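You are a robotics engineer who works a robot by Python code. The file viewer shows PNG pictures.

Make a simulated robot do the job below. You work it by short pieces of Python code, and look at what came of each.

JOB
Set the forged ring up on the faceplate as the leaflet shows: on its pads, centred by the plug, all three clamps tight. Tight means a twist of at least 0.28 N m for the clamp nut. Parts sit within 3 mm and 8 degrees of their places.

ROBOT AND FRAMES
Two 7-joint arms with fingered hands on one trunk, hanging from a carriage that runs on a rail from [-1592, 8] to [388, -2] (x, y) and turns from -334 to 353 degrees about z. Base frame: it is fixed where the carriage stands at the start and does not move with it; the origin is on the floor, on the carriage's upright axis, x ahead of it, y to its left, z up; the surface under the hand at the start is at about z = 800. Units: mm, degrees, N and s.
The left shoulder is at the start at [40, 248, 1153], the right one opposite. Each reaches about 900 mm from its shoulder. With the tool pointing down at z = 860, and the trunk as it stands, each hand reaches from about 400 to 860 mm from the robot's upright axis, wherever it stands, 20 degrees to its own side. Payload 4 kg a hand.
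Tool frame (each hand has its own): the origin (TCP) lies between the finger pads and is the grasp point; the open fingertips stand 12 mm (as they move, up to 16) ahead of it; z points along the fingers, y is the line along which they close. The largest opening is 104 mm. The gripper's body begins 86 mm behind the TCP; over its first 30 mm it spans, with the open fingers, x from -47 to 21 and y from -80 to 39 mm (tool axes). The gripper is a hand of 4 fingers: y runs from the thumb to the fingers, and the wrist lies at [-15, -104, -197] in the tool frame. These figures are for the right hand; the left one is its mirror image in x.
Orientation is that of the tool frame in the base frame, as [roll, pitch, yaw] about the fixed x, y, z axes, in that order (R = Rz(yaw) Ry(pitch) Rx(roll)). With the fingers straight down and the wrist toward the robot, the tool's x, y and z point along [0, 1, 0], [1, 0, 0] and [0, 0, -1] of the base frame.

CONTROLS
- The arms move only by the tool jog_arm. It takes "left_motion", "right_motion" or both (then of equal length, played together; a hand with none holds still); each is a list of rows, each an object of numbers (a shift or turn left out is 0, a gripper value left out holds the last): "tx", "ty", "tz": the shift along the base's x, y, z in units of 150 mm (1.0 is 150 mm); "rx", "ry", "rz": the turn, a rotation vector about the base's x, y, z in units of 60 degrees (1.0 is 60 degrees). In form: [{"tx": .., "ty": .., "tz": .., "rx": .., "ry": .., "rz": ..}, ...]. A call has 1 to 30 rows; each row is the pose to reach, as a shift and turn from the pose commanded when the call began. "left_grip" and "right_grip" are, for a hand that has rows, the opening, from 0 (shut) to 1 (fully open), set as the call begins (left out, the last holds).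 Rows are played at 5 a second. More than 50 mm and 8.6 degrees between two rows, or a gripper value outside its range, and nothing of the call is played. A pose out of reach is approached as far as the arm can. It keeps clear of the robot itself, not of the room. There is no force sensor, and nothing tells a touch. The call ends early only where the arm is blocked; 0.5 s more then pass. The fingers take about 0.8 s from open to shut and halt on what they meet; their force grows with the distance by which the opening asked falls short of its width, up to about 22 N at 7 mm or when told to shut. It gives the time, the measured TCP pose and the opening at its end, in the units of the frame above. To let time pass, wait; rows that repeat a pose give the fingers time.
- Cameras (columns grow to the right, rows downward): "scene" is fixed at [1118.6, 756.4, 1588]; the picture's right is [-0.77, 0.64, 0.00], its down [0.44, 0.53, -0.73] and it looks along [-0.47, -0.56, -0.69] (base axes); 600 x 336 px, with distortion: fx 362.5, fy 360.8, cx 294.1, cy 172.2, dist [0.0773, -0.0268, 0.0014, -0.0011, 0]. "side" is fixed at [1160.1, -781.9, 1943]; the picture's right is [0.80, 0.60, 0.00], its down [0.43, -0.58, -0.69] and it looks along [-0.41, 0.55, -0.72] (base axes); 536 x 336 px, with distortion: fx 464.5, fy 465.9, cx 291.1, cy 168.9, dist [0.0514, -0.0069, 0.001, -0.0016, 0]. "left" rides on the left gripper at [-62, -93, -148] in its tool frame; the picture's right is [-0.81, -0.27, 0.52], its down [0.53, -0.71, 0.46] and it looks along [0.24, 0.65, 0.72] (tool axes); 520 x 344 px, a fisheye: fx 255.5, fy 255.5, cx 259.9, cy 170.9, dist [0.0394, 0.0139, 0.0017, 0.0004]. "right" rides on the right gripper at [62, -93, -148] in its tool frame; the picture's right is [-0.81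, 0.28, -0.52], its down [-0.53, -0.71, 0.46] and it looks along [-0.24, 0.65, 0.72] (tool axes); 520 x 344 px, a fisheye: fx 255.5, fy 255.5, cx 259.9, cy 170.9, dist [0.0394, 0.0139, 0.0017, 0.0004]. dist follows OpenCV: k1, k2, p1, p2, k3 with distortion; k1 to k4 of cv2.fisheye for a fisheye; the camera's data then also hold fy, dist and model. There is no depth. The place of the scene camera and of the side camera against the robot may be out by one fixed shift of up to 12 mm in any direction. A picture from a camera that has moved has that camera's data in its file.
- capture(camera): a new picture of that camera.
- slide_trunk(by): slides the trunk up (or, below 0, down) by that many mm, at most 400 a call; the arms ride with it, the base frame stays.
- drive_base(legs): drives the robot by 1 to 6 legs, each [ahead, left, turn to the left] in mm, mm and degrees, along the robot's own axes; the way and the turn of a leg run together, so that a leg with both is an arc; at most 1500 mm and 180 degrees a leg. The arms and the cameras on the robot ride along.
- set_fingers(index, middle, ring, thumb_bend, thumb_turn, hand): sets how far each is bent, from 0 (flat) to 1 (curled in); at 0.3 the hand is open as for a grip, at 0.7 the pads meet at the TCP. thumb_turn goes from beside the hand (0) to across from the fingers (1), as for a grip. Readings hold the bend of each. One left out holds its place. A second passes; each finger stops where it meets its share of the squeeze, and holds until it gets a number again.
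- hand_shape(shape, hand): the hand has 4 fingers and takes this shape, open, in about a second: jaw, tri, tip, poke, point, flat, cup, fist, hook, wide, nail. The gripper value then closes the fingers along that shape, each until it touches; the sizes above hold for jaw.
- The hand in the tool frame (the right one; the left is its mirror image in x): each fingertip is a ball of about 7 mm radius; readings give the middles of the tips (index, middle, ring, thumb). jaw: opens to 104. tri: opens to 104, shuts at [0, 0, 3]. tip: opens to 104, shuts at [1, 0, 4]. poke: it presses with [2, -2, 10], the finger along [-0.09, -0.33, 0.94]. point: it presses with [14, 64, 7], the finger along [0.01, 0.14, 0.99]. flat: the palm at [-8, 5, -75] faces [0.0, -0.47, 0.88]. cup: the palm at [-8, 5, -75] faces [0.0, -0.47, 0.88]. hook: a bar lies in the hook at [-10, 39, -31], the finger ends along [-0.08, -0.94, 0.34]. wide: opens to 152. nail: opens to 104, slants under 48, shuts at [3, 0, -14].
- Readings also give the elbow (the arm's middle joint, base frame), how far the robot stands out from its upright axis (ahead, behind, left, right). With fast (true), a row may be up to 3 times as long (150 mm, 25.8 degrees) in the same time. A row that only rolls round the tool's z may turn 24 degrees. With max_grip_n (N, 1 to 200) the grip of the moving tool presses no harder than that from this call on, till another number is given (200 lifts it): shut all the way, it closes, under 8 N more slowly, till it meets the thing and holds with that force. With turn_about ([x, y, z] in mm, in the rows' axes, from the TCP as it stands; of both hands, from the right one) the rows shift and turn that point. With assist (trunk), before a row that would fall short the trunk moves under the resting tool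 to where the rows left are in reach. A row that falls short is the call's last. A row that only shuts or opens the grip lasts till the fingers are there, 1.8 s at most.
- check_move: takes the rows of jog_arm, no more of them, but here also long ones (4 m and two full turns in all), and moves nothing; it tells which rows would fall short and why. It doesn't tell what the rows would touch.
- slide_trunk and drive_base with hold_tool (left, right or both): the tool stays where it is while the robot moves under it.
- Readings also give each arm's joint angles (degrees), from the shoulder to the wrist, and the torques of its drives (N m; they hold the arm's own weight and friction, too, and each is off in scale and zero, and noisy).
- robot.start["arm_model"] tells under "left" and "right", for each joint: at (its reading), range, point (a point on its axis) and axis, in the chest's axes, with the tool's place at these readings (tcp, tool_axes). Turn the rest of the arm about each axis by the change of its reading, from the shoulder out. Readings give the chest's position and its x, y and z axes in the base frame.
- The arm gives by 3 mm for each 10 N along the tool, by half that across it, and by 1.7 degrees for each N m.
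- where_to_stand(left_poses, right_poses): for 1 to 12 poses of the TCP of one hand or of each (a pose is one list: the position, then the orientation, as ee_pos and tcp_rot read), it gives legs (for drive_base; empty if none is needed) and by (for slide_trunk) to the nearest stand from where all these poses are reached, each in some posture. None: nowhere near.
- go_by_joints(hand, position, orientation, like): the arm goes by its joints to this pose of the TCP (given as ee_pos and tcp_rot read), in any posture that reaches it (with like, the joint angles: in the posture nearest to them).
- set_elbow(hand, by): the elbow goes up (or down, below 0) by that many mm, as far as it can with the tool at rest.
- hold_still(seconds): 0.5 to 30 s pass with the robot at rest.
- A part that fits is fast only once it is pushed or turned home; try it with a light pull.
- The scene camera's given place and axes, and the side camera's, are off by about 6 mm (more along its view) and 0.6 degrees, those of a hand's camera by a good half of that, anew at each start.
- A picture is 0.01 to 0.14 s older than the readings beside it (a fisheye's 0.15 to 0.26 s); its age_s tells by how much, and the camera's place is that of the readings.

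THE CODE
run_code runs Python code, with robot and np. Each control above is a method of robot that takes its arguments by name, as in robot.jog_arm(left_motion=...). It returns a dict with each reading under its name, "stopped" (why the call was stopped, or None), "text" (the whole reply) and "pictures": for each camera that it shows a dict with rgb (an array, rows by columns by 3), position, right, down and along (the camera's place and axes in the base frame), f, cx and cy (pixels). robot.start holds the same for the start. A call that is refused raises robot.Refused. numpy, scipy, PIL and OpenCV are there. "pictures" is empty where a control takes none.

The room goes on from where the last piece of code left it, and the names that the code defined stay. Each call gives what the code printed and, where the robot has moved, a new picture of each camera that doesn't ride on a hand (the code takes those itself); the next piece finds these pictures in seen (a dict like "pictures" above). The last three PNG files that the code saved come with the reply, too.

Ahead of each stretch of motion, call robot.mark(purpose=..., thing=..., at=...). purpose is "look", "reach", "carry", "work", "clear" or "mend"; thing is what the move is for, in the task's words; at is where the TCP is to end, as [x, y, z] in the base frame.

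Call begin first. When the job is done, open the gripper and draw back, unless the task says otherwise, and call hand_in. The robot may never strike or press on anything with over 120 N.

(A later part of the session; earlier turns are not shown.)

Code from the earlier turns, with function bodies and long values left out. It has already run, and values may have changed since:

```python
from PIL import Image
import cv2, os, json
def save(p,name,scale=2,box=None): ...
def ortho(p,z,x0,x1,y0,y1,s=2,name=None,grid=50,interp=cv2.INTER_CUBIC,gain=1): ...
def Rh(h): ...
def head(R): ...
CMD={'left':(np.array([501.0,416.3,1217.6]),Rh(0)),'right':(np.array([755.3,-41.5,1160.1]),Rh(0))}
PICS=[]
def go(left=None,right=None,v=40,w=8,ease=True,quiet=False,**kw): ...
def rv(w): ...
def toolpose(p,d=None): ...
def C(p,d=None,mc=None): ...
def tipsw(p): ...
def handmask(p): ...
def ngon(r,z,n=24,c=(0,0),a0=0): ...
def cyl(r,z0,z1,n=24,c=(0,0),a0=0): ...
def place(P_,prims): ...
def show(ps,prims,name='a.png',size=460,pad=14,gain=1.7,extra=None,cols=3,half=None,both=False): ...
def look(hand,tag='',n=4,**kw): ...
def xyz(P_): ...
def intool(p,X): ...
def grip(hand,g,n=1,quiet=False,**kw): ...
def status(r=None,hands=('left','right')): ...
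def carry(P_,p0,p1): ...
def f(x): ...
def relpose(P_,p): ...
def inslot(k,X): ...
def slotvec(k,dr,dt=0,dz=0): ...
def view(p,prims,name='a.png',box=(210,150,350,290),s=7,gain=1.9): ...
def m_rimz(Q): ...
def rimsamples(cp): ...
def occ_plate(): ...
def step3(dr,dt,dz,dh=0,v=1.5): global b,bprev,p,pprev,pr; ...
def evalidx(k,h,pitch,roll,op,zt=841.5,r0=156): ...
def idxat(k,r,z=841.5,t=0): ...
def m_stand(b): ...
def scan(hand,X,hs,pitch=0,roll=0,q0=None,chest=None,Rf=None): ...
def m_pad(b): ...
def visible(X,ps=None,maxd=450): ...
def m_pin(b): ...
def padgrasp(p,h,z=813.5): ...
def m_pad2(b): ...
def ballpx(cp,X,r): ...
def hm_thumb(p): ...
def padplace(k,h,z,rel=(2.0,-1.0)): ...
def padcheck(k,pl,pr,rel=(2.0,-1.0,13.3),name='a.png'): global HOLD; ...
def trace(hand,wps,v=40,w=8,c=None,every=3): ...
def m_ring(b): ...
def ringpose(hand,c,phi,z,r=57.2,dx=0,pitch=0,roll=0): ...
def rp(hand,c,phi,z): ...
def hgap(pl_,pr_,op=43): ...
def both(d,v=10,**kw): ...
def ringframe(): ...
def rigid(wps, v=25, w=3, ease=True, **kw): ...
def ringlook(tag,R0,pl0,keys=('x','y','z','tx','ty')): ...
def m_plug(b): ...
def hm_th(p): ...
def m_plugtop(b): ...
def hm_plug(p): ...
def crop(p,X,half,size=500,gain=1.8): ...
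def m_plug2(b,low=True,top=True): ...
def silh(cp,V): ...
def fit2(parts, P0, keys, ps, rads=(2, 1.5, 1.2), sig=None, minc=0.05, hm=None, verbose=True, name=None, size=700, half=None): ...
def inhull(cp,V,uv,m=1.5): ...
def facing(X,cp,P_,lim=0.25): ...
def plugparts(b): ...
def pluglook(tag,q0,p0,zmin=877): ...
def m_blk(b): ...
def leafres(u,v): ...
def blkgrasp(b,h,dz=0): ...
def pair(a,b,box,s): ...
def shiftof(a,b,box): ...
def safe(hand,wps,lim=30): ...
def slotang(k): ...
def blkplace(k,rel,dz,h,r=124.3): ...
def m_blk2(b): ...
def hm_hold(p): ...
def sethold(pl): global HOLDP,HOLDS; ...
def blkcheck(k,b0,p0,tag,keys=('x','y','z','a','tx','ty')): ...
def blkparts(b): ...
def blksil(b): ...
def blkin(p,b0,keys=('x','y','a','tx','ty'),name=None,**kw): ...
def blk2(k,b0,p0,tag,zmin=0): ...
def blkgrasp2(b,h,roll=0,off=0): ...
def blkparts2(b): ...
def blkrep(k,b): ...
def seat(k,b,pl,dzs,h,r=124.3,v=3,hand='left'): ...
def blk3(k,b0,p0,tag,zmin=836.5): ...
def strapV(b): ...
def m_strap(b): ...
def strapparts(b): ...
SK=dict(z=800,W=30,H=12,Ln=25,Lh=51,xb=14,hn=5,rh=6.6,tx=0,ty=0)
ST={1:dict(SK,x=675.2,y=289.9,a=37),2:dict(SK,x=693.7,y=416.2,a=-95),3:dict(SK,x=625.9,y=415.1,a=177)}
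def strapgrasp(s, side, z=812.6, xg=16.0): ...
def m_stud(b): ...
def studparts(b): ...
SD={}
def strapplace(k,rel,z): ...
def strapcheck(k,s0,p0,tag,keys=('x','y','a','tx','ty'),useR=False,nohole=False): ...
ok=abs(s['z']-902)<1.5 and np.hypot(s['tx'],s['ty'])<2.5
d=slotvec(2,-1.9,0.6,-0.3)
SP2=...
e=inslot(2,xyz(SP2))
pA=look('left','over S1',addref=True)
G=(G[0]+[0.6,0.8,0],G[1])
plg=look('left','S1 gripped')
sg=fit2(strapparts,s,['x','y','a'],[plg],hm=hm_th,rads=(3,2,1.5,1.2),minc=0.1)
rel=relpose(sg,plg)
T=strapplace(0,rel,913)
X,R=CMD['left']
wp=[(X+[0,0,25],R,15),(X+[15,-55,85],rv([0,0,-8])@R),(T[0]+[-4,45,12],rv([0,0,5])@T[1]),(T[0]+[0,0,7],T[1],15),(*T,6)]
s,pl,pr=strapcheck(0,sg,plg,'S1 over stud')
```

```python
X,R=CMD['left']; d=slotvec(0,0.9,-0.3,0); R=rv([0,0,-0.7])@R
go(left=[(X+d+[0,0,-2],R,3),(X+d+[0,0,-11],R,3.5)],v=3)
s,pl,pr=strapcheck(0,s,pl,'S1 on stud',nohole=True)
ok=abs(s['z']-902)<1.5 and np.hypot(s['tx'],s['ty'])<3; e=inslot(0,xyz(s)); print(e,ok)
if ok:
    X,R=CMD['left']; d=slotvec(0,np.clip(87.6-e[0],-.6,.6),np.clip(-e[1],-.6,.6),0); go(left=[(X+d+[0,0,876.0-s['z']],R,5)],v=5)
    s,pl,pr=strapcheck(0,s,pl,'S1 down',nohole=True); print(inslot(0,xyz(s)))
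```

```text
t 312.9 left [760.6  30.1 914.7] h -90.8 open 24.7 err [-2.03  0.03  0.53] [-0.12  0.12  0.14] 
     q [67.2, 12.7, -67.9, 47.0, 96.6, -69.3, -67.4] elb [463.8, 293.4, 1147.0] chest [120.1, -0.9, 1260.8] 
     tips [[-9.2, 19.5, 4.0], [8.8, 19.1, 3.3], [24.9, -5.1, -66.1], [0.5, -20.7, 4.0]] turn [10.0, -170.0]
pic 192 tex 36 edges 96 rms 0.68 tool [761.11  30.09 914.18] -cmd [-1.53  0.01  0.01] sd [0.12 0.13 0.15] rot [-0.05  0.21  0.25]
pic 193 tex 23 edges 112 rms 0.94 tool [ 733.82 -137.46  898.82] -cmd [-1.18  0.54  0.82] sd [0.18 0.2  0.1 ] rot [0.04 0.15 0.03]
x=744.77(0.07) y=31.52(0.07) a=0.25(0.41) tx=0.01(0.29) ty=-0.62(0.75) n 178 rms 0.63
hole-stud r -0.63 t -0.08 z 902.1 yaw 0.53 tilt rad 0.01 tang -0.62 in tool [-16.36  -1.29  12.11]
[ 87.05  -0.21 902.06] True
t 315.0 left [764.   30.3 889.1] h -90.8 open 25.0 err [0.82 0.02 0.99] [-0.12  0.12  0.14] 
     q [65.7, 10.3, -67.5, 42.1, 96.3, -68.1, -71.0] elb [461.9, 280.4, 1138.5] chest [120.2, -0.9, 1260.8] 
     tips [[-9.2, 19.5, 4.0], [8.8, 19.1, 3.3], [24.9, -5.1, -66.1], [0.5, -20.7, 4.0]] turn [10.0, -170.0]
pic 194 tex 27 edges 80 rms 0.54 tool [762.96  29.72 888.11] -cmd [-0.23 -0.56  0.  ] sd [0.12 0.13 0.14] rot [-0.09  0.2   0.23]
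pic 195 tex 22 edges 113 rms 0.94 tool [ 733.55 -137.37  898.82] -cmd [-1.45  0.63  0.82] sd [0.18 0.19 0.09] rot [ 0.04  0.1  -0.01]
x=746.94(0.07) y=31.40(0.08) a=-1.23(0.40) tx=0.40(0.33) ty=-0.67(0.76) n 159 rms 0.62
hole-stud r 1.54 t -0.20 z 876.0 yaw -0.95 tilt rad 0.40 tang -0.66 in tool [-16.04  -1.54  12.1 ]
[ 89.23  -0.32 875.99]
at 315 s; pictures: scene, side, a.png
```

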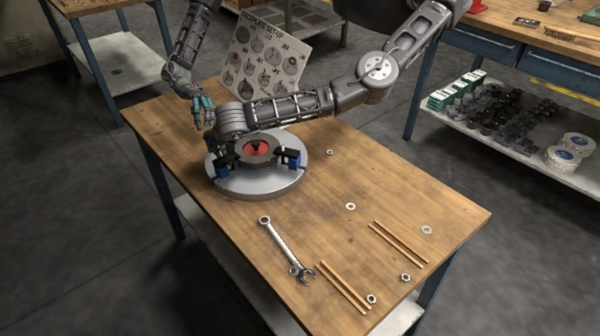

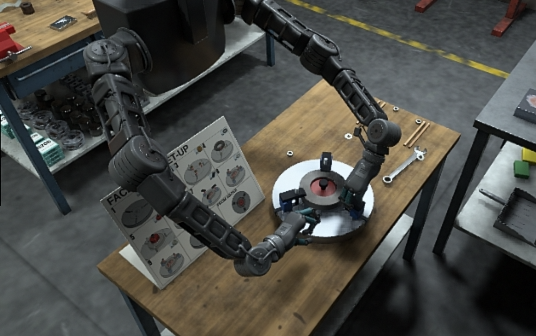

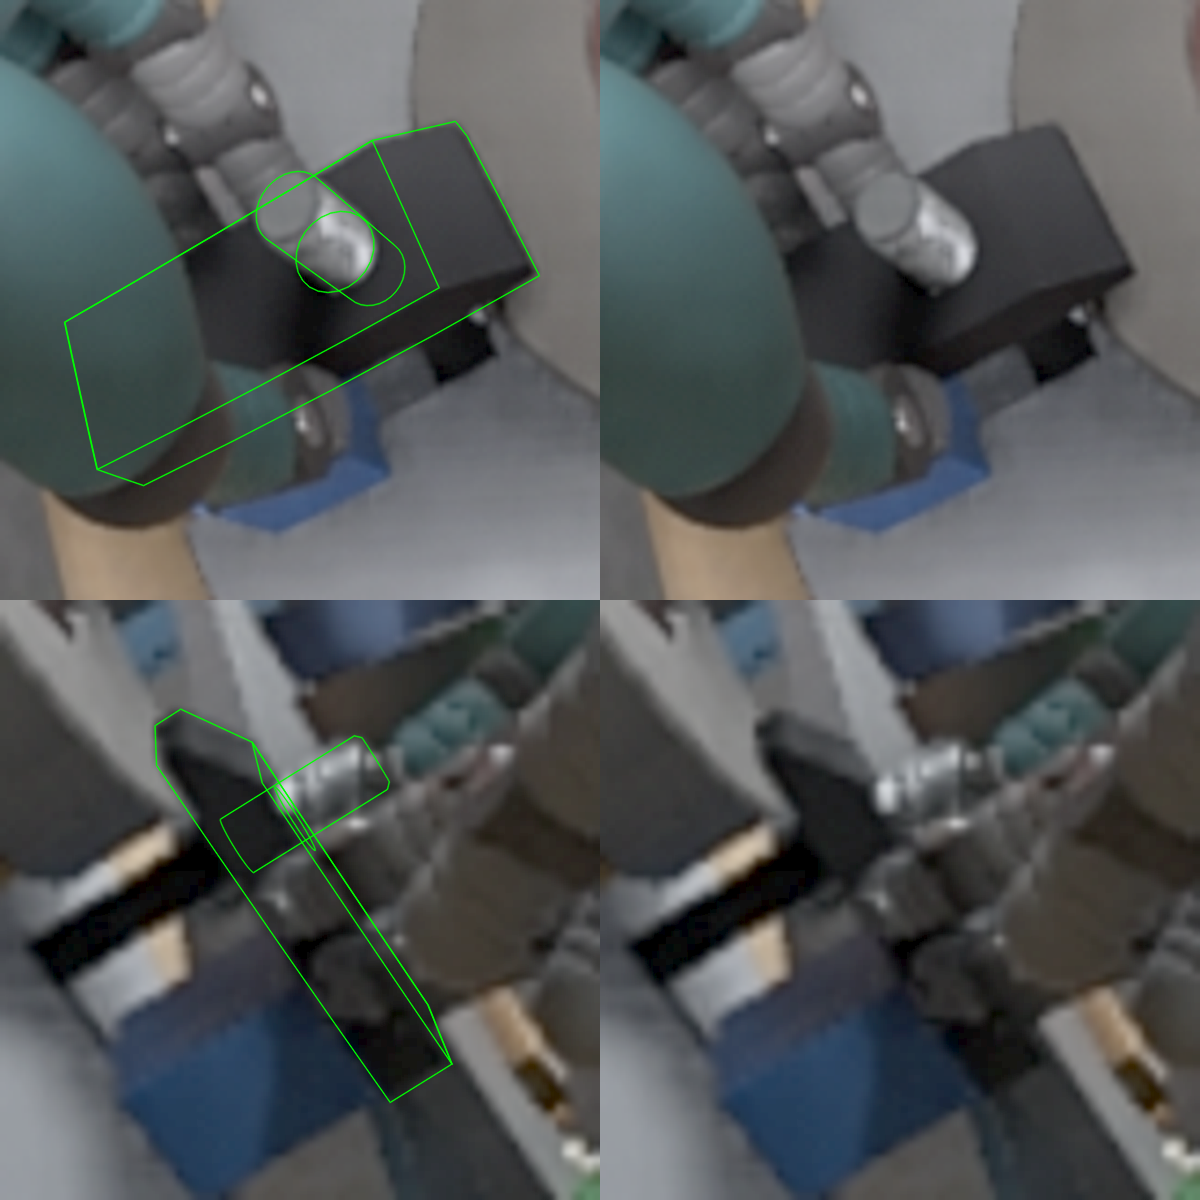

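```python
X,R=CMD['left']; d=slotvec(0,-2.1,0.2,-0.3); X=X+d
go(left=[(X,rv([0,0,0.4])@R)],v=1.2,ease='soft',quiet=True)
robot.mark(purpose='clear',thing='third strap',at=[float(v) for v in X+[0,0,42]])
grip('left',0.42,quiet=True)
pl=look('left','S1 released')
SP0=fit2(strapparts,dict(s,x=s['x']-1.7,z=876,tx=0,ty=0),['x','y','a'],[pl],hm=hm_th,rads=(3,2,1.5,1.2),minc=0.1); e=inslot(0,xyz(SP0)); print(e,SP0['a']-slotang(0))
def m_wash(b): return place(b,[(cyl(b['R'],0,b['H'],40),'hull'),(ngon(b['rb'],b['H'],28),'loop')])
def washparts(b):
    (V,_),(Hl,_)=m_wash(b); return [(V,'hull',None,None),(Hl,'loop',None,None)]
WK=dict(z=800,R=13.3,H=2.5,rb=6.6,tx=0,ty=0)
WS={1:dict(WK,x=558.7,y=345.9),2:dict(WK,x=465.6,y=529.8),3:dict(WK,x=816.8,y=398.5)}
for k in WS: print(k,visible(xyz(WS[k]),maxd=400))
WS[1]=fit2(washparts,WS[1],['x','y','R','H','rb'],[PICS[i] for i in (97,162,164,188,189)],hm=hm_th,rads=(4,3,2,1.5,1.2),minc=0.05,name='a.png',size=300)
ims=[crop(PICS[i],(816.8,398.5,803),h,size=500,gain=1.5) for i,h in ((169,32),(170,32),(188,32),(189,32),(164,26),(97,26))]
Image.fromarray(np.vstack([np.hstack(ims[:3]),np.hstack(ims[3:])])).save('b.png')
```

```text
pic 196 tex 29 edges 81 rms 0.61 tool [761.01  30.75 887.98] -cmd [-0.07  0.26  0.17] sd [0.12 0.13 0.14] rot [-0.08  0.17 -0.16]
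x=744.93(0.06) y=32.07(0.04) a=-1.14(0.16) n 193 rms 0.55
[ 87.21   0.34 876.  ] -0.8532016954445489
1 [(97, 'l', 202), (162, 'l', 220), (164, 'l', 191), (165, 'l', 191), (166, 'l', 378), (168, 'l', 372), (175, 'l', 399), (177, 'l', 398), (188, 'l', 185), (189, 'l', 163)]
2 [(154, 'l', 275), (156, 'l', 264), (157, 'l', 264)]
3 [(97, 'l', 350), (162, 'l', 363), (164, 'l', 351), (165, 'l', 350), (169, 'l', 253), (170, 'l', 238), (178, 'l', 289), (179, 'l', 277), (188, 'l', 300), (189, 'l', 286)]
x=559.91(0.02) y=345.43(0.02) R=13.38(0.02) H=3.53(0.14) rb=6.83(0.03) n 730 rms 0.63
at 317 s; pictures: scene, side, a.png, b.png
```

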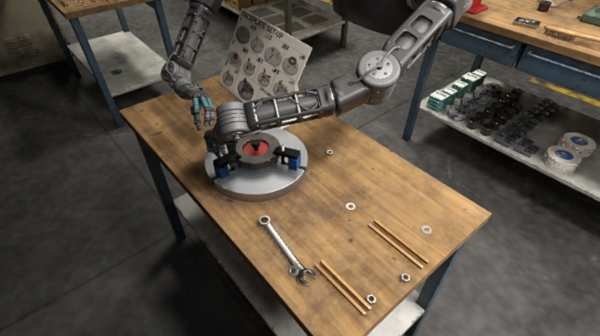

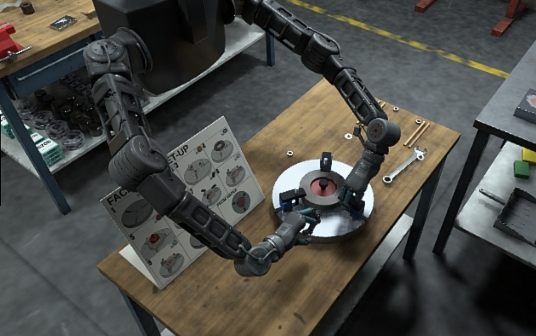

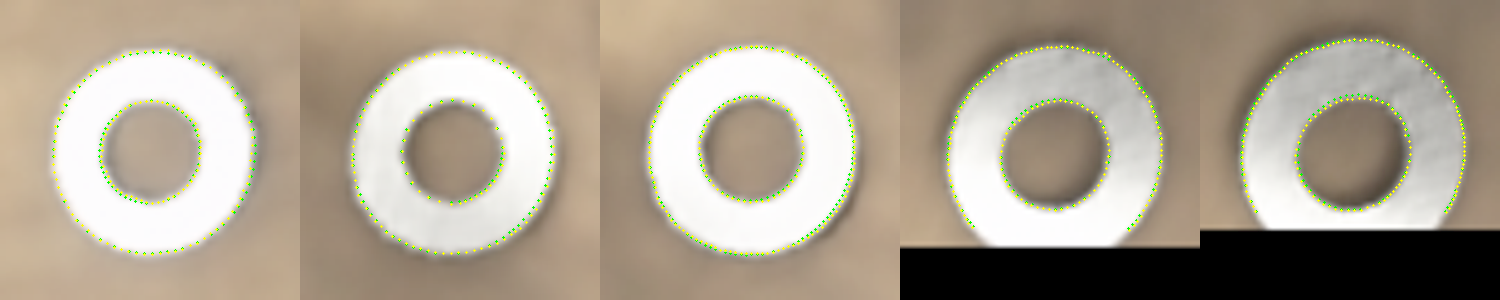

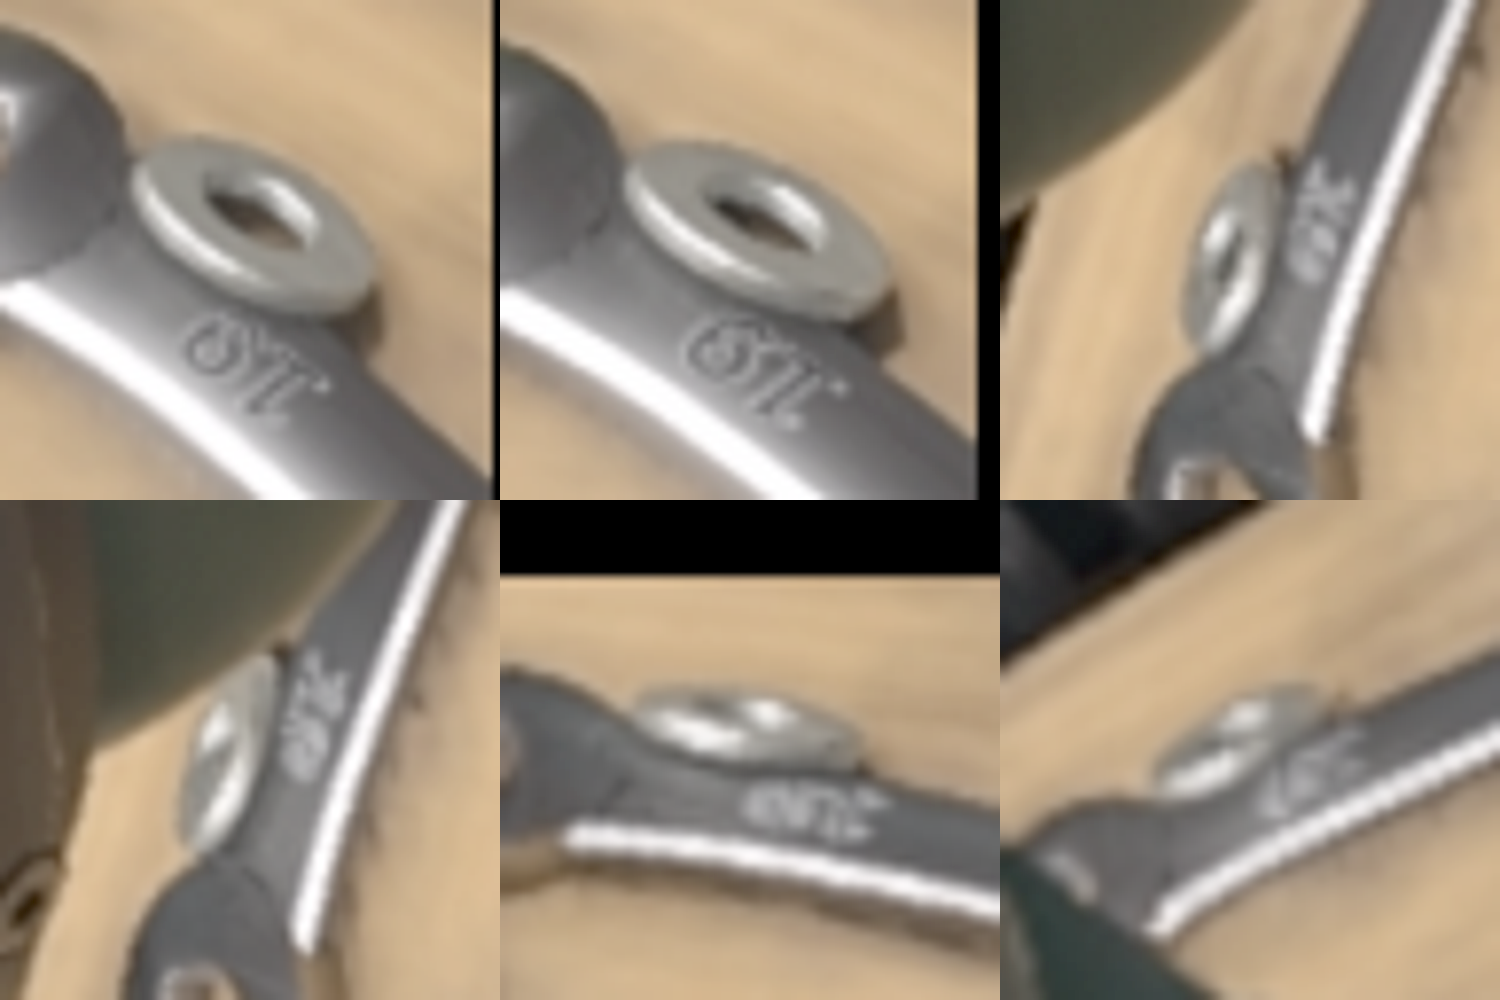

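```python
WK.update(R=13.3,H=3.3,rb=6.8)
def washparts2(b):
    (V,_),(Hl,_)=m_wash(b); return [(V,'hull',None,None),(Hl,'loop',lambda X,uv,cp,P_:facing(X,cp,P_,0.2),None)]
w=dict(WK,x=816,y=398.5,z=803,tx=0,ty=14)
ps=[PICS[i] for i in (169,170,188,164,97)]
w=fit2(washparts2,w,['x','y','z','tx','ty'],ps,hm=hm_th,rads=(4,3,2,1.5,1.2),minc=0.08,name='a.png',size=300,sig=dict(z=2)); WS[3]=w
WS[2]=fit2(washparts,dict(WK,x=465.6,y=529.8),['x','y'],[PICS[i] for i in (154,156,157)],hm=hm_th,rads=(4,3,2,1.5,1.2),minc=0.05)
WS[1]=dict(WS[1],**WK)
V=m_wash(w)[0][0]; print(V[:40,2].min(),V[:40,2].max())
a=ortho(C(PICS[169]),806,770,850,360,460,7,None,grid=10,gain=1.4); b_=ortho(C(PICS[188]),806,770,850,360,460,7,None,grid=10,gain=1.4)
Image.fromarray(np.hstack([a,b_])).save('o.png')
```

```text
x=822.12(0.47) y=400.71(0.22) z=797.48(0.43) tx=-8.04(0.62) ty=21.33(0.44) n 183 rms 1.09
x=465.27(0.09) y=530.10(0.08) n 171 rms 0.82
792.329435247459 802.6264134426311
at 317 s; pictures: a.png, o.png
```

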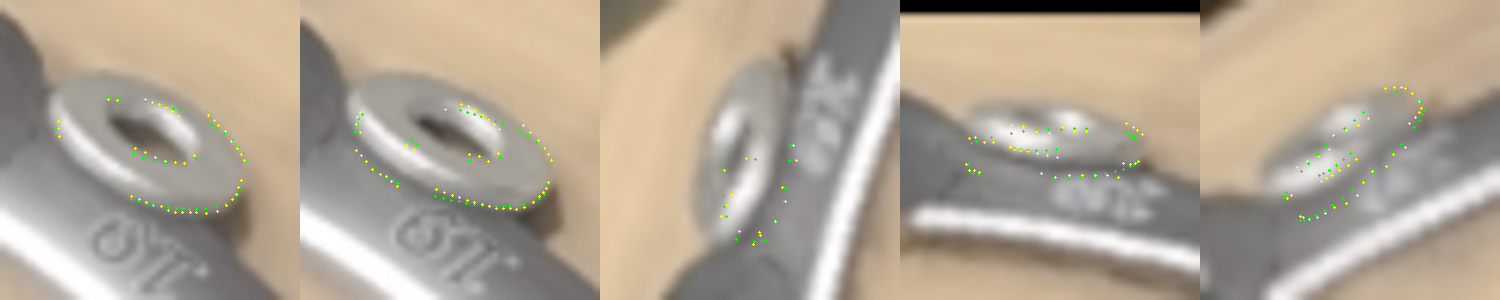

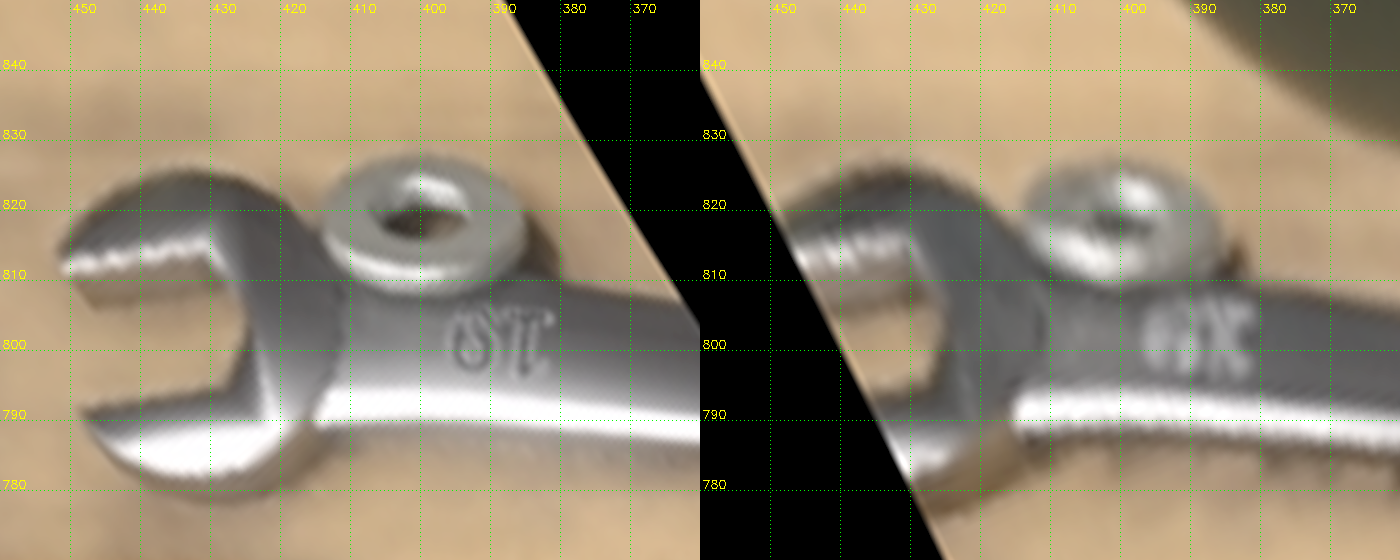

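```python
w=fit2(washparts2,dict(WK,x=818.5,y=400,z=803.5,tx=0,ty=15),['x','y','z','tx','ty'],[PICS[i] for i in (169,170,188)],hm=hm_th,rads=(1.5,1.2,1.0),minc=0.05,name='b.png',size=400,sig=dict(z=0.7,x=1,y=1,tx=3,ty=3)); WS[3]=w
X,R=CMD['left']; w=WS[1]
wp=[(X+[0,0,12],R,10),(X+[0,4,42],R,22),((680,200,925),-65),((w['x']+4,w['y']-10,870),-36),((w['x'],w['y'],850),-30,20)]
print(safe('left',wp))
go(left=wp[:2],ease=False,quiet=True)
robot.mark(purpose='reach',thing='first washer',at=[w['x'],w['y'],806.0])
go(left=wp[2:],v=42,quiet=True)
LAST=robot.hand_shape(shape='nail',hand='left'); status(hands=['left'])
go(left=[((w['x'],w['y'],820),-30)],v=10,left_grip=0.355,max_grip_n=5)
pA=look('left','over W1',addref=True)
w=fit2(washparts,w,['x','y'],[pA],hm=hm_th,rads=(3,2,1.5,1.2),minc=0.05); print(intool(pA,xyz(w)),tipsw(pA))
view(pA,m_wash(w),'a.png',box=(210,150,350,290),s=7,gain=1.5)
```

```text
x=817.45(0.45) y=399.32(0.22) z=804.57(0.46) tx=4.93(0.44) ty=22.11(0.29) n 167 rms 0.64
272.3872684734387
t 321.9 left [559.2 346.2 849.4] h -30.1 open 102.0 err [-0.71  0.77 -0.6 ] [ 0.27  0.07 -0.1 ] 
     q [38.3, 83.4, -71.6, 115.1, 61.3, -26.5, 11.6] elb [209.0, 565.3, 1219.8] chest [120.3, -0.9, 1261.4] 
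     tips [[-0.5, 58.5, 2.9], [9.2, -3.3, -45.2], [25.0, -7.1, -55.3], [-0.7, -58.1, 1.7]] turn None
t 323.9 left [560.4 346.  820.8] h -30.1 open 37.5 err [0.49 0.57 0.8 ] [ 0.27  0.07 -0.1 ] 
     q [36.1, 80.4, -72.5, 111.5, 57.9, -24.1, 12.8] elb [217.4, 563.4, 1201.8] chest [120.3, -0.8, 1261.4] 
     tips [[-1.8, 25.9, -13.4], [8.6, -4.1, -47.3], [25.0, -7.1, -55.3], [-0.6, -26.5, -14.8]] turn [0.0, 0.0]
pic 197 tex 158 edges 22 rms 0.57 tool [560.04 345.45 819.98] -cmd [ 0.14  0.03 -0.02] sd [0.04 0.06 0.05] rot [ 0.34  0.   -0.1 ]
x=559.90(0.09) y=345.38(0.09) n 78 rms 0.80
[-0.24 -0.03 19.98] [[581.55 330.83 833.29]
 [560.81 354.67 867.33]
 [566.44 370.32 875.42]
 [536.81 358.13 834.85]]
at 324 s; pictures: scene, side, b.png, a.png
```

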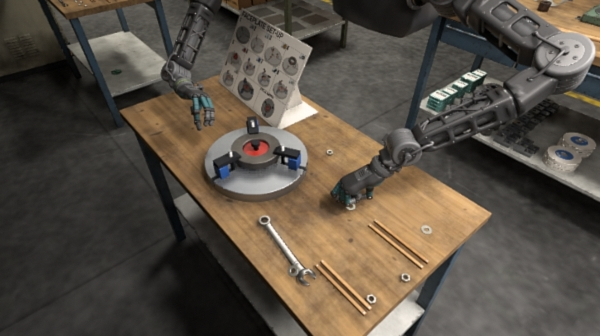

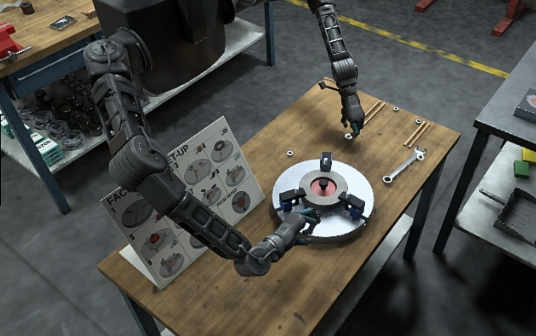

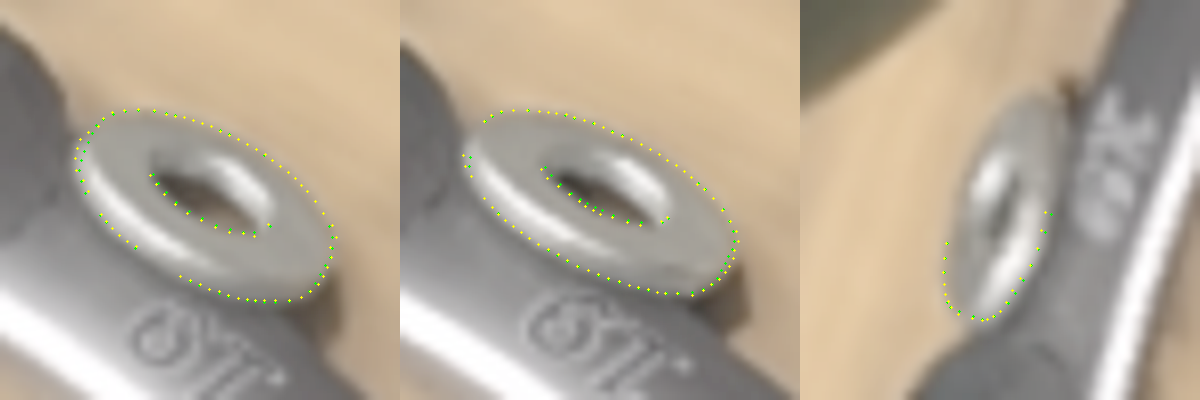

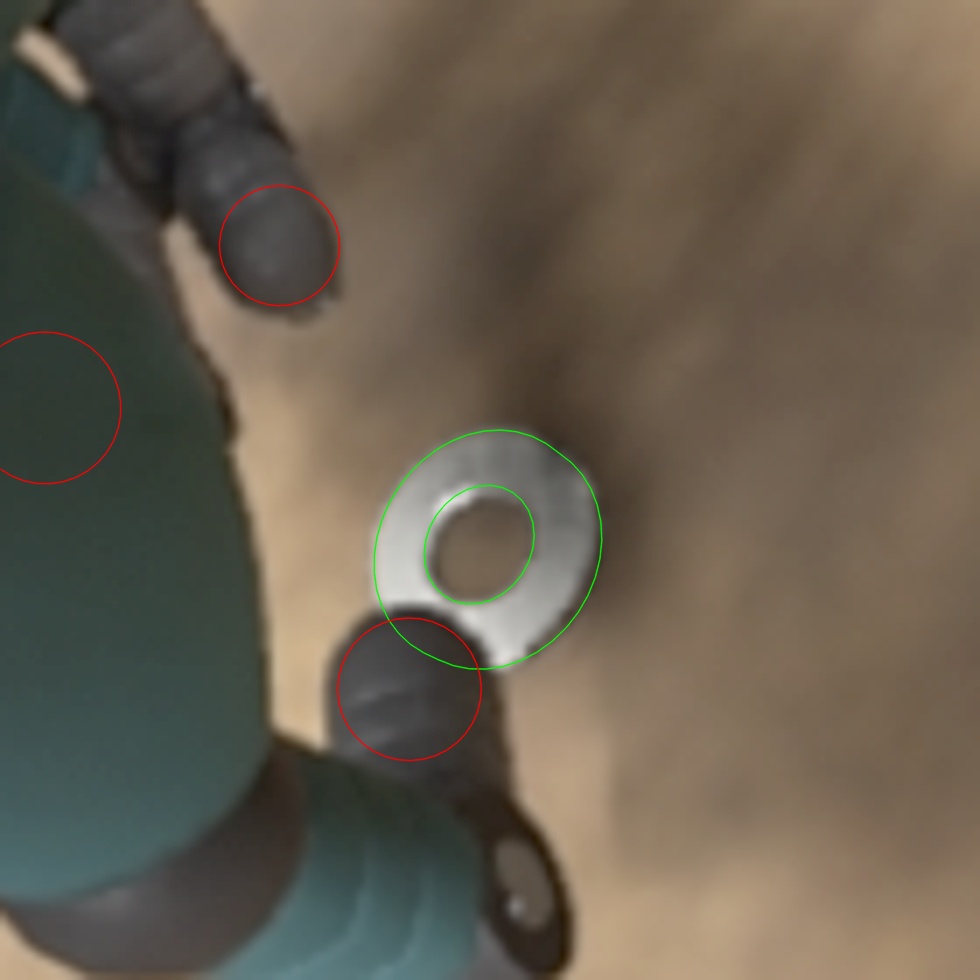

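```python
X,R=CMD['left']; X=X+R[:,0]*1.4+R[:,1]*0.2
go(left=[([X[0],X[1],798],R,10),([X[0],X[1],792.2],R,3)])
pl=look('left','W1 around'); w=fit2(washparts,w,['x','y'],[pl],hm=hm_th,rads=(2,1.5,1.2),minc=0.05); print(intool(pl,xyz(w)),tipsw(pl)[[0,3]])
view(pl,m_wash(w),'a.png',box=(200,140,320,260),s=8,gain=1.5)
```

```text
t 325.8 left [560.5 346.7 793.5] h -30.1 open 37.1 err [-0.28  0.16  1.3 ] [ 0.27  0.07 -0.1 ] 
     q [34.3, 77.6, -73.2, 107.9, 55.6, -21.7, 13.2] elb [225.2, 557.7, 1186.8] chest [120.4, -0.8, 1261.4] 
     tips [[-2.3, 25.3, -13.6], [8.6, -4.1, -47.3], [25.0, -7.1, -55.3], [-0.6, -26.5, -14.8]] turn [0.0, 0.0]
pic 198 tex 140 edges 13 rms 0.52 tool [560.67 346.38 793.22] -cmd [-0.11 -0.16  1.02] sd [0.05 0.06 0.07] rot [ 0.29 -0.07 -0.1 ]
x=559.93(0.09) y=345.47(0.10) n 67 rms 0.99
[-1.12 -0.19 -6.79] [[581.39 331.64 806.77]
 [537.42 359.08 808.05]]
at 326 s; pictures: scene, side, a.png
```

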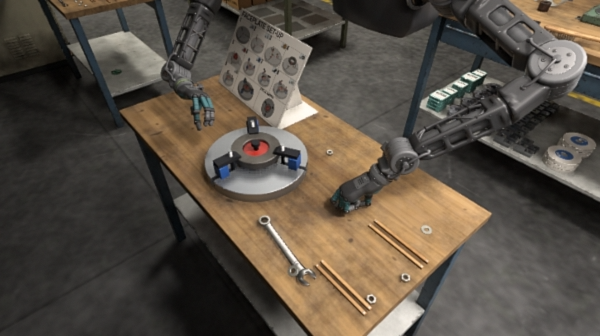

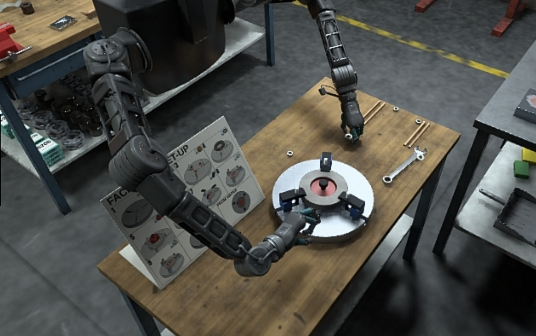

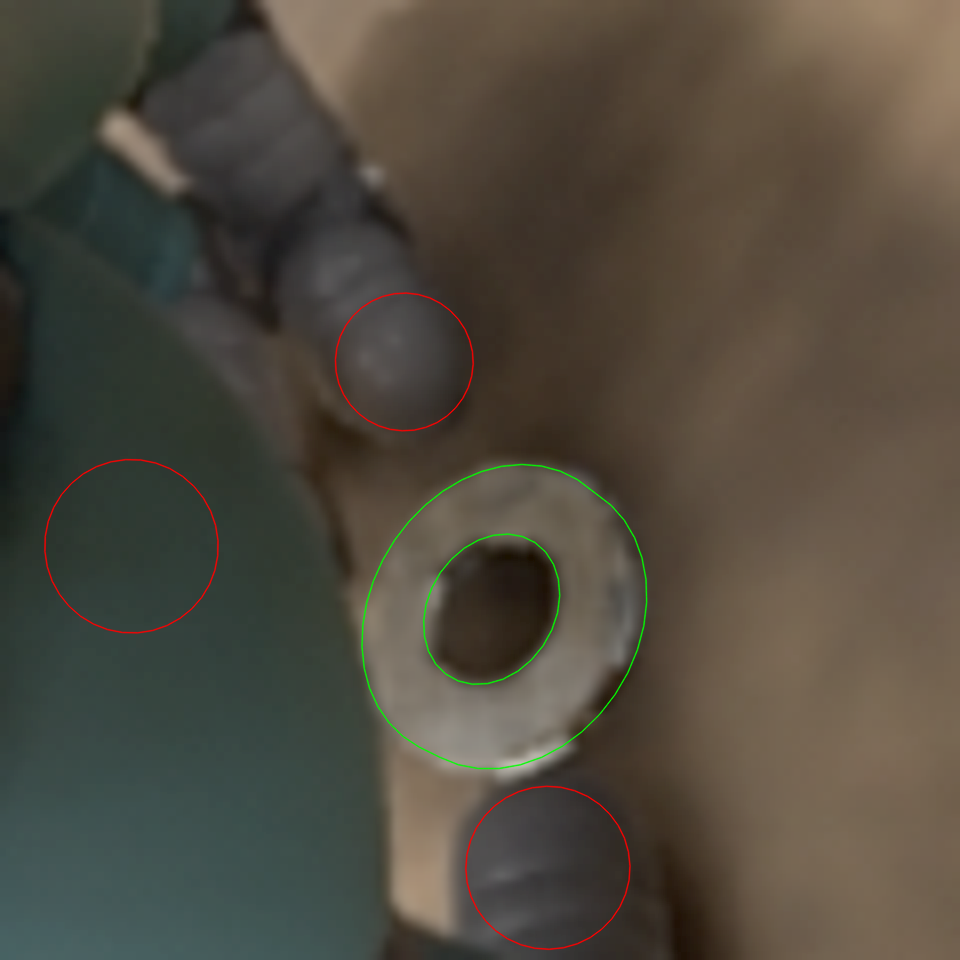

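```python
X,R=CMD['left']
go(left=[(X+[0,0,-0.5],R)],ease=False,quiet=True)
grip('left',0,max_grip_n=5)
plg=look('left','W1 gripped'); wg=fit2(washparts,w,['x','y'],[plg],hm=hm_th,rads=(3,2,1.5,1.2),minc=0.05); print(intool(plg,xyz(wg)))
view(plg,m_wash(wg),'a.png',box=(200,140,320,260),s=7,gain=1.5)
robot.mark(purpose='carry',thing='first washer onto stud 1',at=[SD[1]['x'],SD[1]['y'],886.0])
go(left=[(X+[0,0,22],R)],v=8)
pl=look('left','W1 lifted'); w1=carry(wg,plg,pl)
view(pl,m_wash(w1),'b.png',box=(200,140,320,260),s=7,gain=1.5)
```

```text
t 327.1 left [561.  347.1 793.2] h -30.1 open 26.2 err [0.22 0.56 1.5 ] [ 0.22 -0.01 -0.1 ] 
     q [34.3, 77.5, -73.2, 107.7, 55.7, -21.7, 13.1] elb [223.5, 559.5, 1184.5] chest [120.4, -0.7, 1261.4] 
     tips [[-2.9, 18.1, -14.7], [8.6, -4.1, -47.3], [25.0, -7.1, -55.3], [-1.6, -20.1, -14.8]] turn [0.0, 0.0]
pic 199 tex 138 edges 14 rms 0.54 tool [561.93 346.28 793.25] -cmd [ 1.15 -0.26  1.55] sd [0.05 0.06 0.06] rot [ 0.24 -0.2  -0.12]
x=560.20(0.12) y=345.33(0.10) n 59 rms 0.97
[-1.65 -1.01 -6.76]
t 328.6 left [559.7 345.8 815. ] h -30.1 open 21.7 err [-1.08 -0.74  0.8 ] [ 0.27  0.07 -0.1 ] 
     q [35.4, 79.8, -72.3, 110.7, 57.7, -23.7, 12.6] elb [219.1, 565.4, 1197.0] chest [120.3, -0.8, 1261.4] 
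     tips [[-3.8, 17.8, -12.8], [8.9, -3.8, -53.5], [25.0, -5.9, -61.4], [-1.6, -20.1, -14.8]] turn [0.0, 0.0]
pic 200 tex 170 edges 22 rms 0.57 tool [560.36 346.13 814.45] -cmd [-0.42 -0.41  0.25] sd [0.03 0.04 0.04] rot [ 0.38 -0.04 -0.08]
at 329 s; pictures: scene, side, a.png, b.png
```

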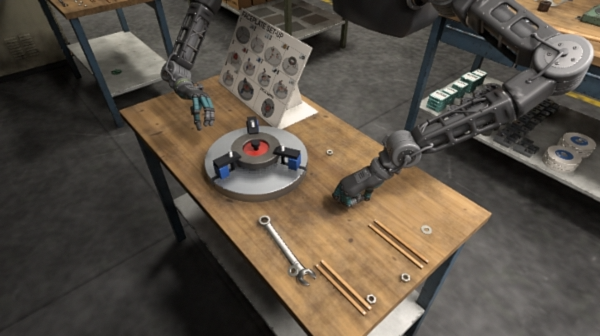

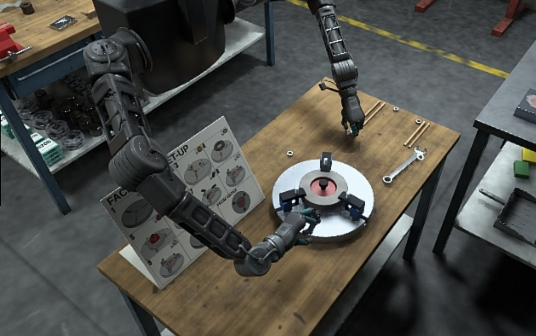

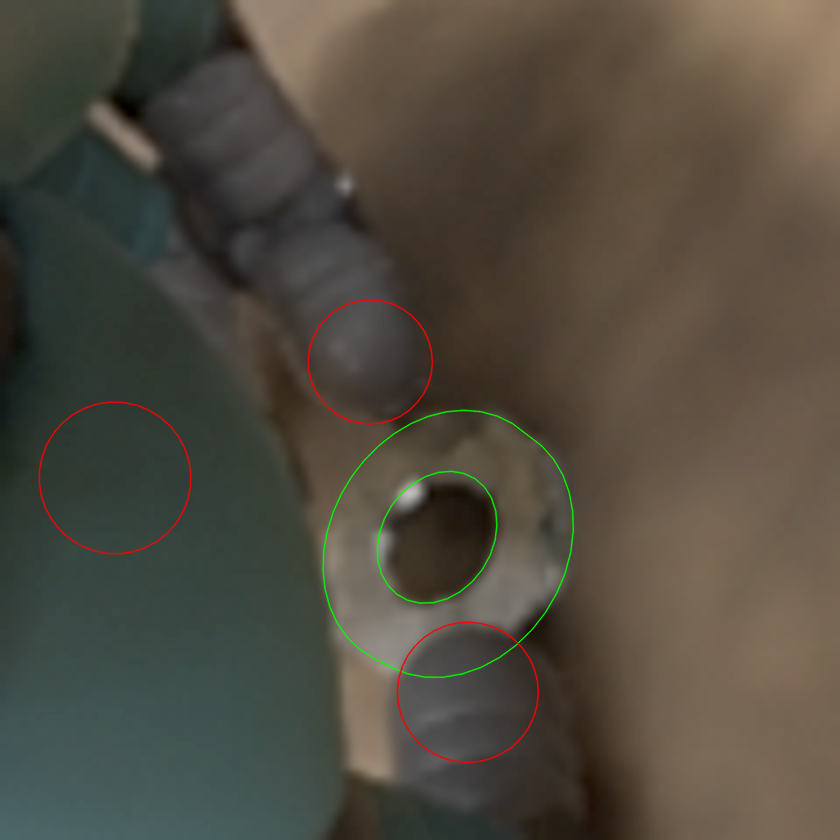

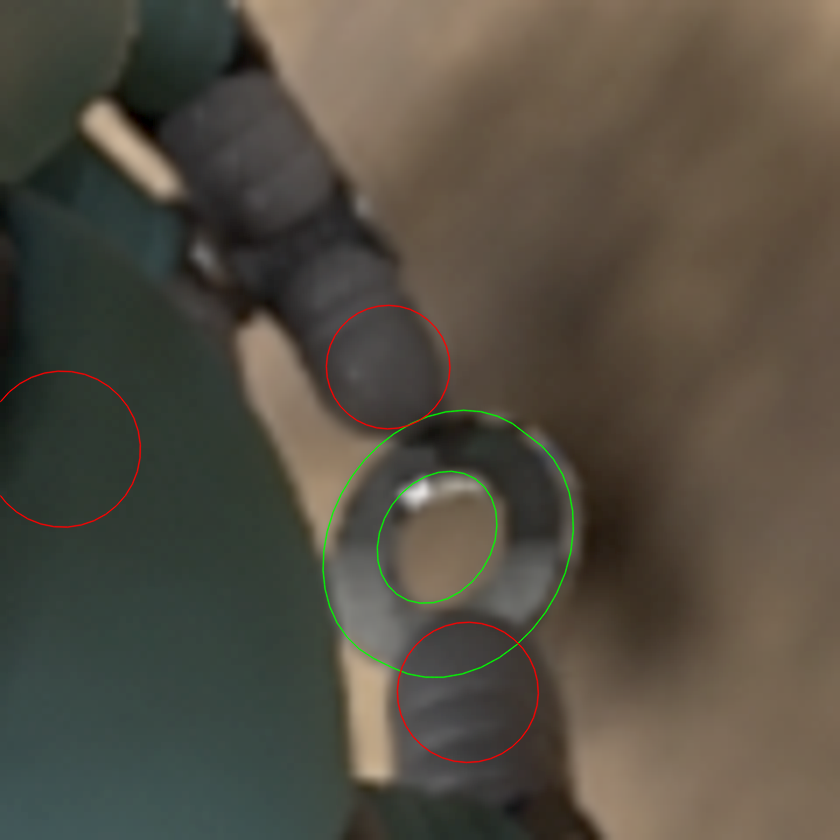

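```python
SD[1]=fit2(studparts,dict(SD[1],z0=80),['x','y'],[PICS[177]],hm=hm_th,rads=(2,1.5,1.2),minc=0.1); print(inslot(1,xyz(SD[1])))
w1=fit2(washparts,w1,['x','y','z','tx','ty'],[pl],hm=hm_th,rads=(3,2,1.5,1.2),minc=0.05,sig=dict(z=0.5,tx=4,ty=4),name='b.png'); relw=intool(pl,xyz(w1)); print(relw)
def washplace(k,rel,z,h): R=Rh(h); return np.array([SD[k]['x'],SD[k]['y'],z])-R@np.array(rel),R
T=washplace(1,relw,913,-30); X,R=CMD['left']
wp=[(X+[5,-35,60],R,25),(T[0]+[-10,45,14],T[1]),(T[0]+[0,0,7],T[1],15),(*T,6)]
print(safe('left',wp))
go(left=wp,v=36)
def hm_nail(p):
    if p['cam']!='left':
        m=handmask(p); cp=C(p); X,R=HOLDP
        for t in HOLDT[[0,3]]:
            if np.linalg.norm(X+R@t-cp['position'])<np.linalg.norm(X-cp['position'])+3:
                for s_ in (0,5,10,15): cv2.fillPoly(m,[ballpx(cp,X+R@(t+[0,np.sign(t[1])*s_,-s_*0.2]),7.8)],1)
        return m
    m=hm_th(p); cp=C(p); X,R=toolpose(p); cv2.fillPoly(m,[ballpx(cp,X+R@p['tips'][3],8.3)],1); cv2.fillPoly(m,[ballpx(cp,X+R@p['tips'][0],8)],1); return m
def washcheck(k,w0,p0,tag,useR=False,keys=('x','y','z','tx','ty')):
    global HOLDP,HOLDT
    pl=look('left',tag); pr=look('right',tag); HOLDP=toolpose(pl); HOLDT=pl['tips']
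    parts=lambda b:[(a[0],a[1],(lambda X,uv,cp,P_:np.full(len(X),cp['position'][2]>P_['z']+60)) if i==1 else None,None) for i,a in enumerate(washparts(b))]
    w=fit2(parts,carry(w0,p0,pl),list(keys),[pl,pr] if useR else [pl],hm=hm_nail,rads=(2.5,1.5,1.2),minc=0.05,sig=dict(z=0.5,tx=3,ty=3))
    d=xyz(w)-xyz(SD[k]); print('washer-stud',d[:2],'z %.1f'%w['z'],'in tool',intool(pl,xyz(w)))
    show([pl,pr],m_wash(w)+m_stud(dict(SD[k],z0=76)),'a.png',both=True,cols=2,size=600); return w,pl,pr
w2,pl,pr=washcheck(1,w1,pl,'W1 over stud')
```

```text
x=613.62(0.12) y=107.12(0.14) n 41 rms 0.78
[ 86.96   1.14 813.9 ]
x=557.66(0.57) y=345.25(0.15) z=821.22(0.72) tx=3.30(2.24) ty=-0.51(1.30) n 75 rms 0.94
[-2.07 -1.91 -6.78]
178.45926002811103
t 331.9 left [614.6 108.6 906.8] h -30.1 open 21.7 err [-1.71  0.64  0.58] [ 0.01  0.22 -0.1 ] 
     q [49.6, 48.8, -70.4, 115.9, 39.9, -59.8, 38.4] elb [348.1, 474.7, 1116.5] chest [120.3, -0.8, 1261.0] 
     tips [[-3.1, 17.5, -13.0], [8.9, -3.8, -53.5], [25.0, -5.9, -61.4], [-1.6, -20.1, -14.8]] turn [200.0, -130.0]
pic 201 tex 126 edges 99 rms 0.67 tool [615.74 108.07 906.41] -cmd [-0.57  0.11  0.18] sd [0.05 0.06 0.06] rot [ 0.06  0.31 -0.  ]
pic 202 tex 29 edges 119 rms 0.96 tool [ 733.55 -137.54  898.95] -cmd [-1.45  0.46  0.95] sd [0.17 0.15 0.08] rot [-0.01  0.1   0.  ]
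x=612.84(0.56) y=106.91(0.15) z=913.59(0.72) tx=-1.23(2.31) ty=-2.97(1.53) n 60 rms 0.87
washer-stud [-0.78 -0.21] z 913.6 in tool [-2.47 -1.97 -7.17]
at 332 s; pictures: scene, side, b.png, a.png
```

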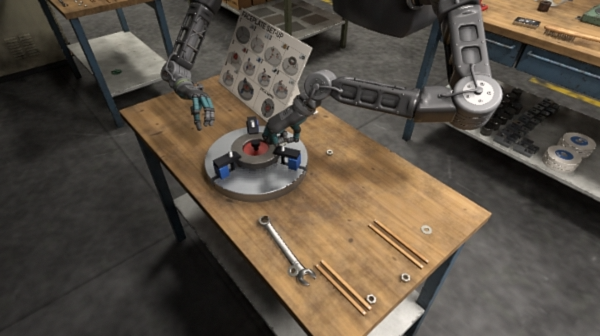

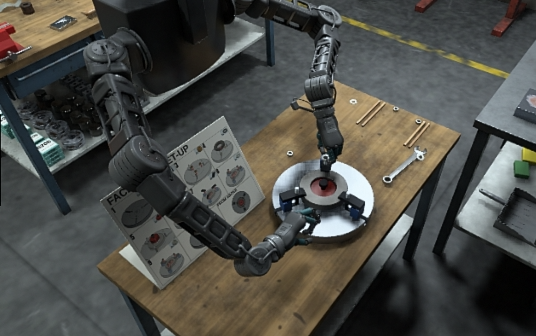

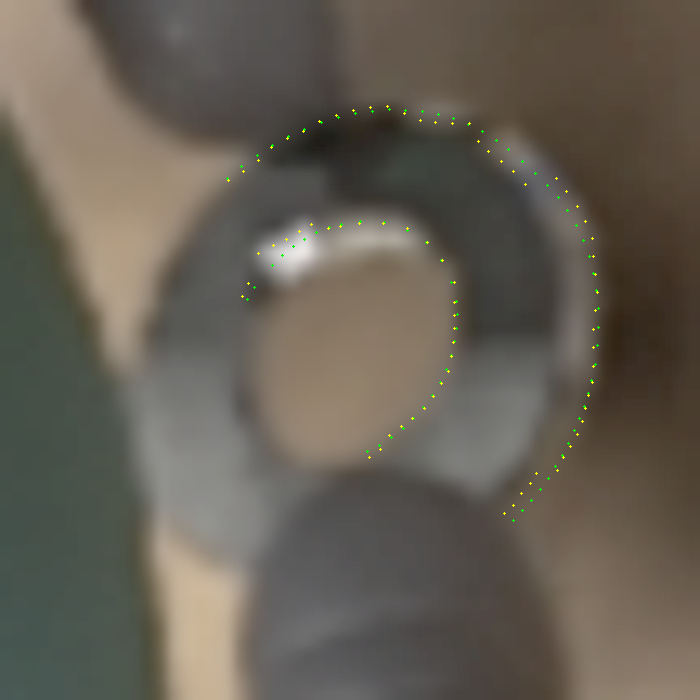

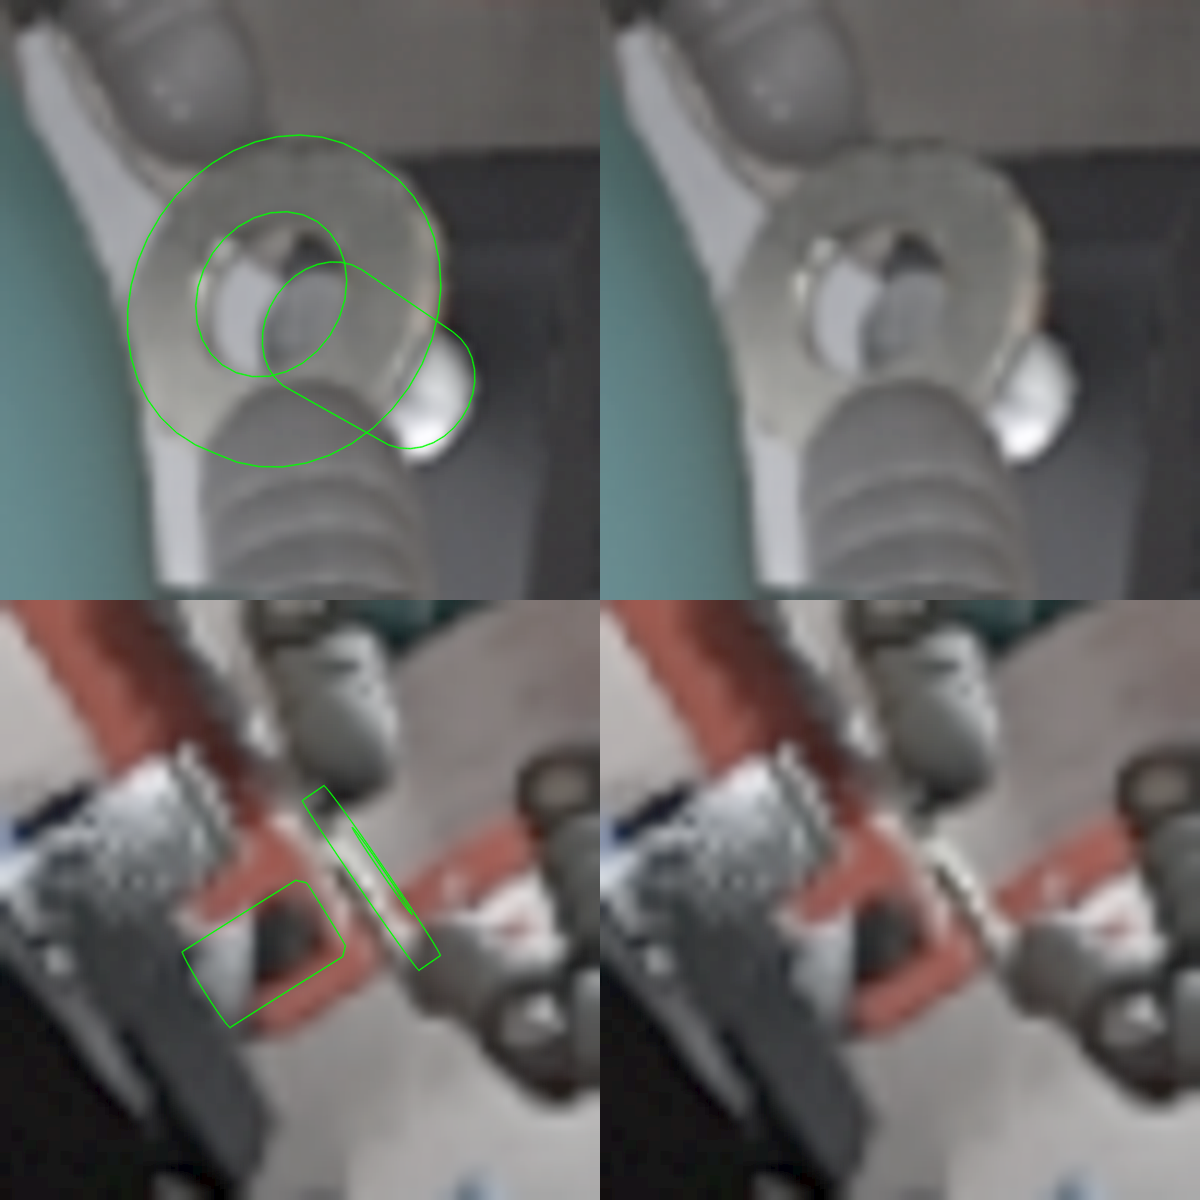

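```python
X,R=CMD['left']; d=np.array([0.6,0.1,0])
go(left=[(X+d+[0,0,-2.5],R,3),(X+d+[0,0,-10],R,3)],v=3)
w3,pl,pr=washcheck(1,w2,pl,'W1 on stud',keys=('x','y'))
```

```text
t 333.6 left [616.9 109.3 895.4] h -30.2 open 21.7 err [-0.01  1.24 -0.82] [ 0.01  0.22 -0.2 ] 
     q [48.7, 48.4, -70.8, 114.6, 39.1, -58.5, 38.1] elb [344.7, 468.2, 1117.6] chest [120.2, -0.9, 1261.0] 
     tips [[-3.1, 17.5, -13.0], [8.9, -3.8, -53.5], [25.0, -5.9, -61.4], [-1.6, -20.1, -14.8]] turn [200.0, -80.0]
pic 203 tex 113 edges 86 rms 0.67 tool [617.42 108.83 895.2 ] -cmd [ 0.52  0.77 -1.02] sd [0.05 0.06 0.06] rot [ 0.03  0.31 -0.02]
pic 204 tex 28 edges 129 rms 1.00 tool [ 733.55 -137.5   899.02] -cmd [-1.45  0.5   1.02] sd [0.17 0.15 0.08] rot [-0.03  0.1   0.01]
x=614.58(0.10) y=107.55(0.09) n 64 rms 0.93
washer-stud [0.96 0.43] z 902.4 in tool [-2.55 -1.85 -7.17]
at 334 s; pictures: scene, side, a.png
```

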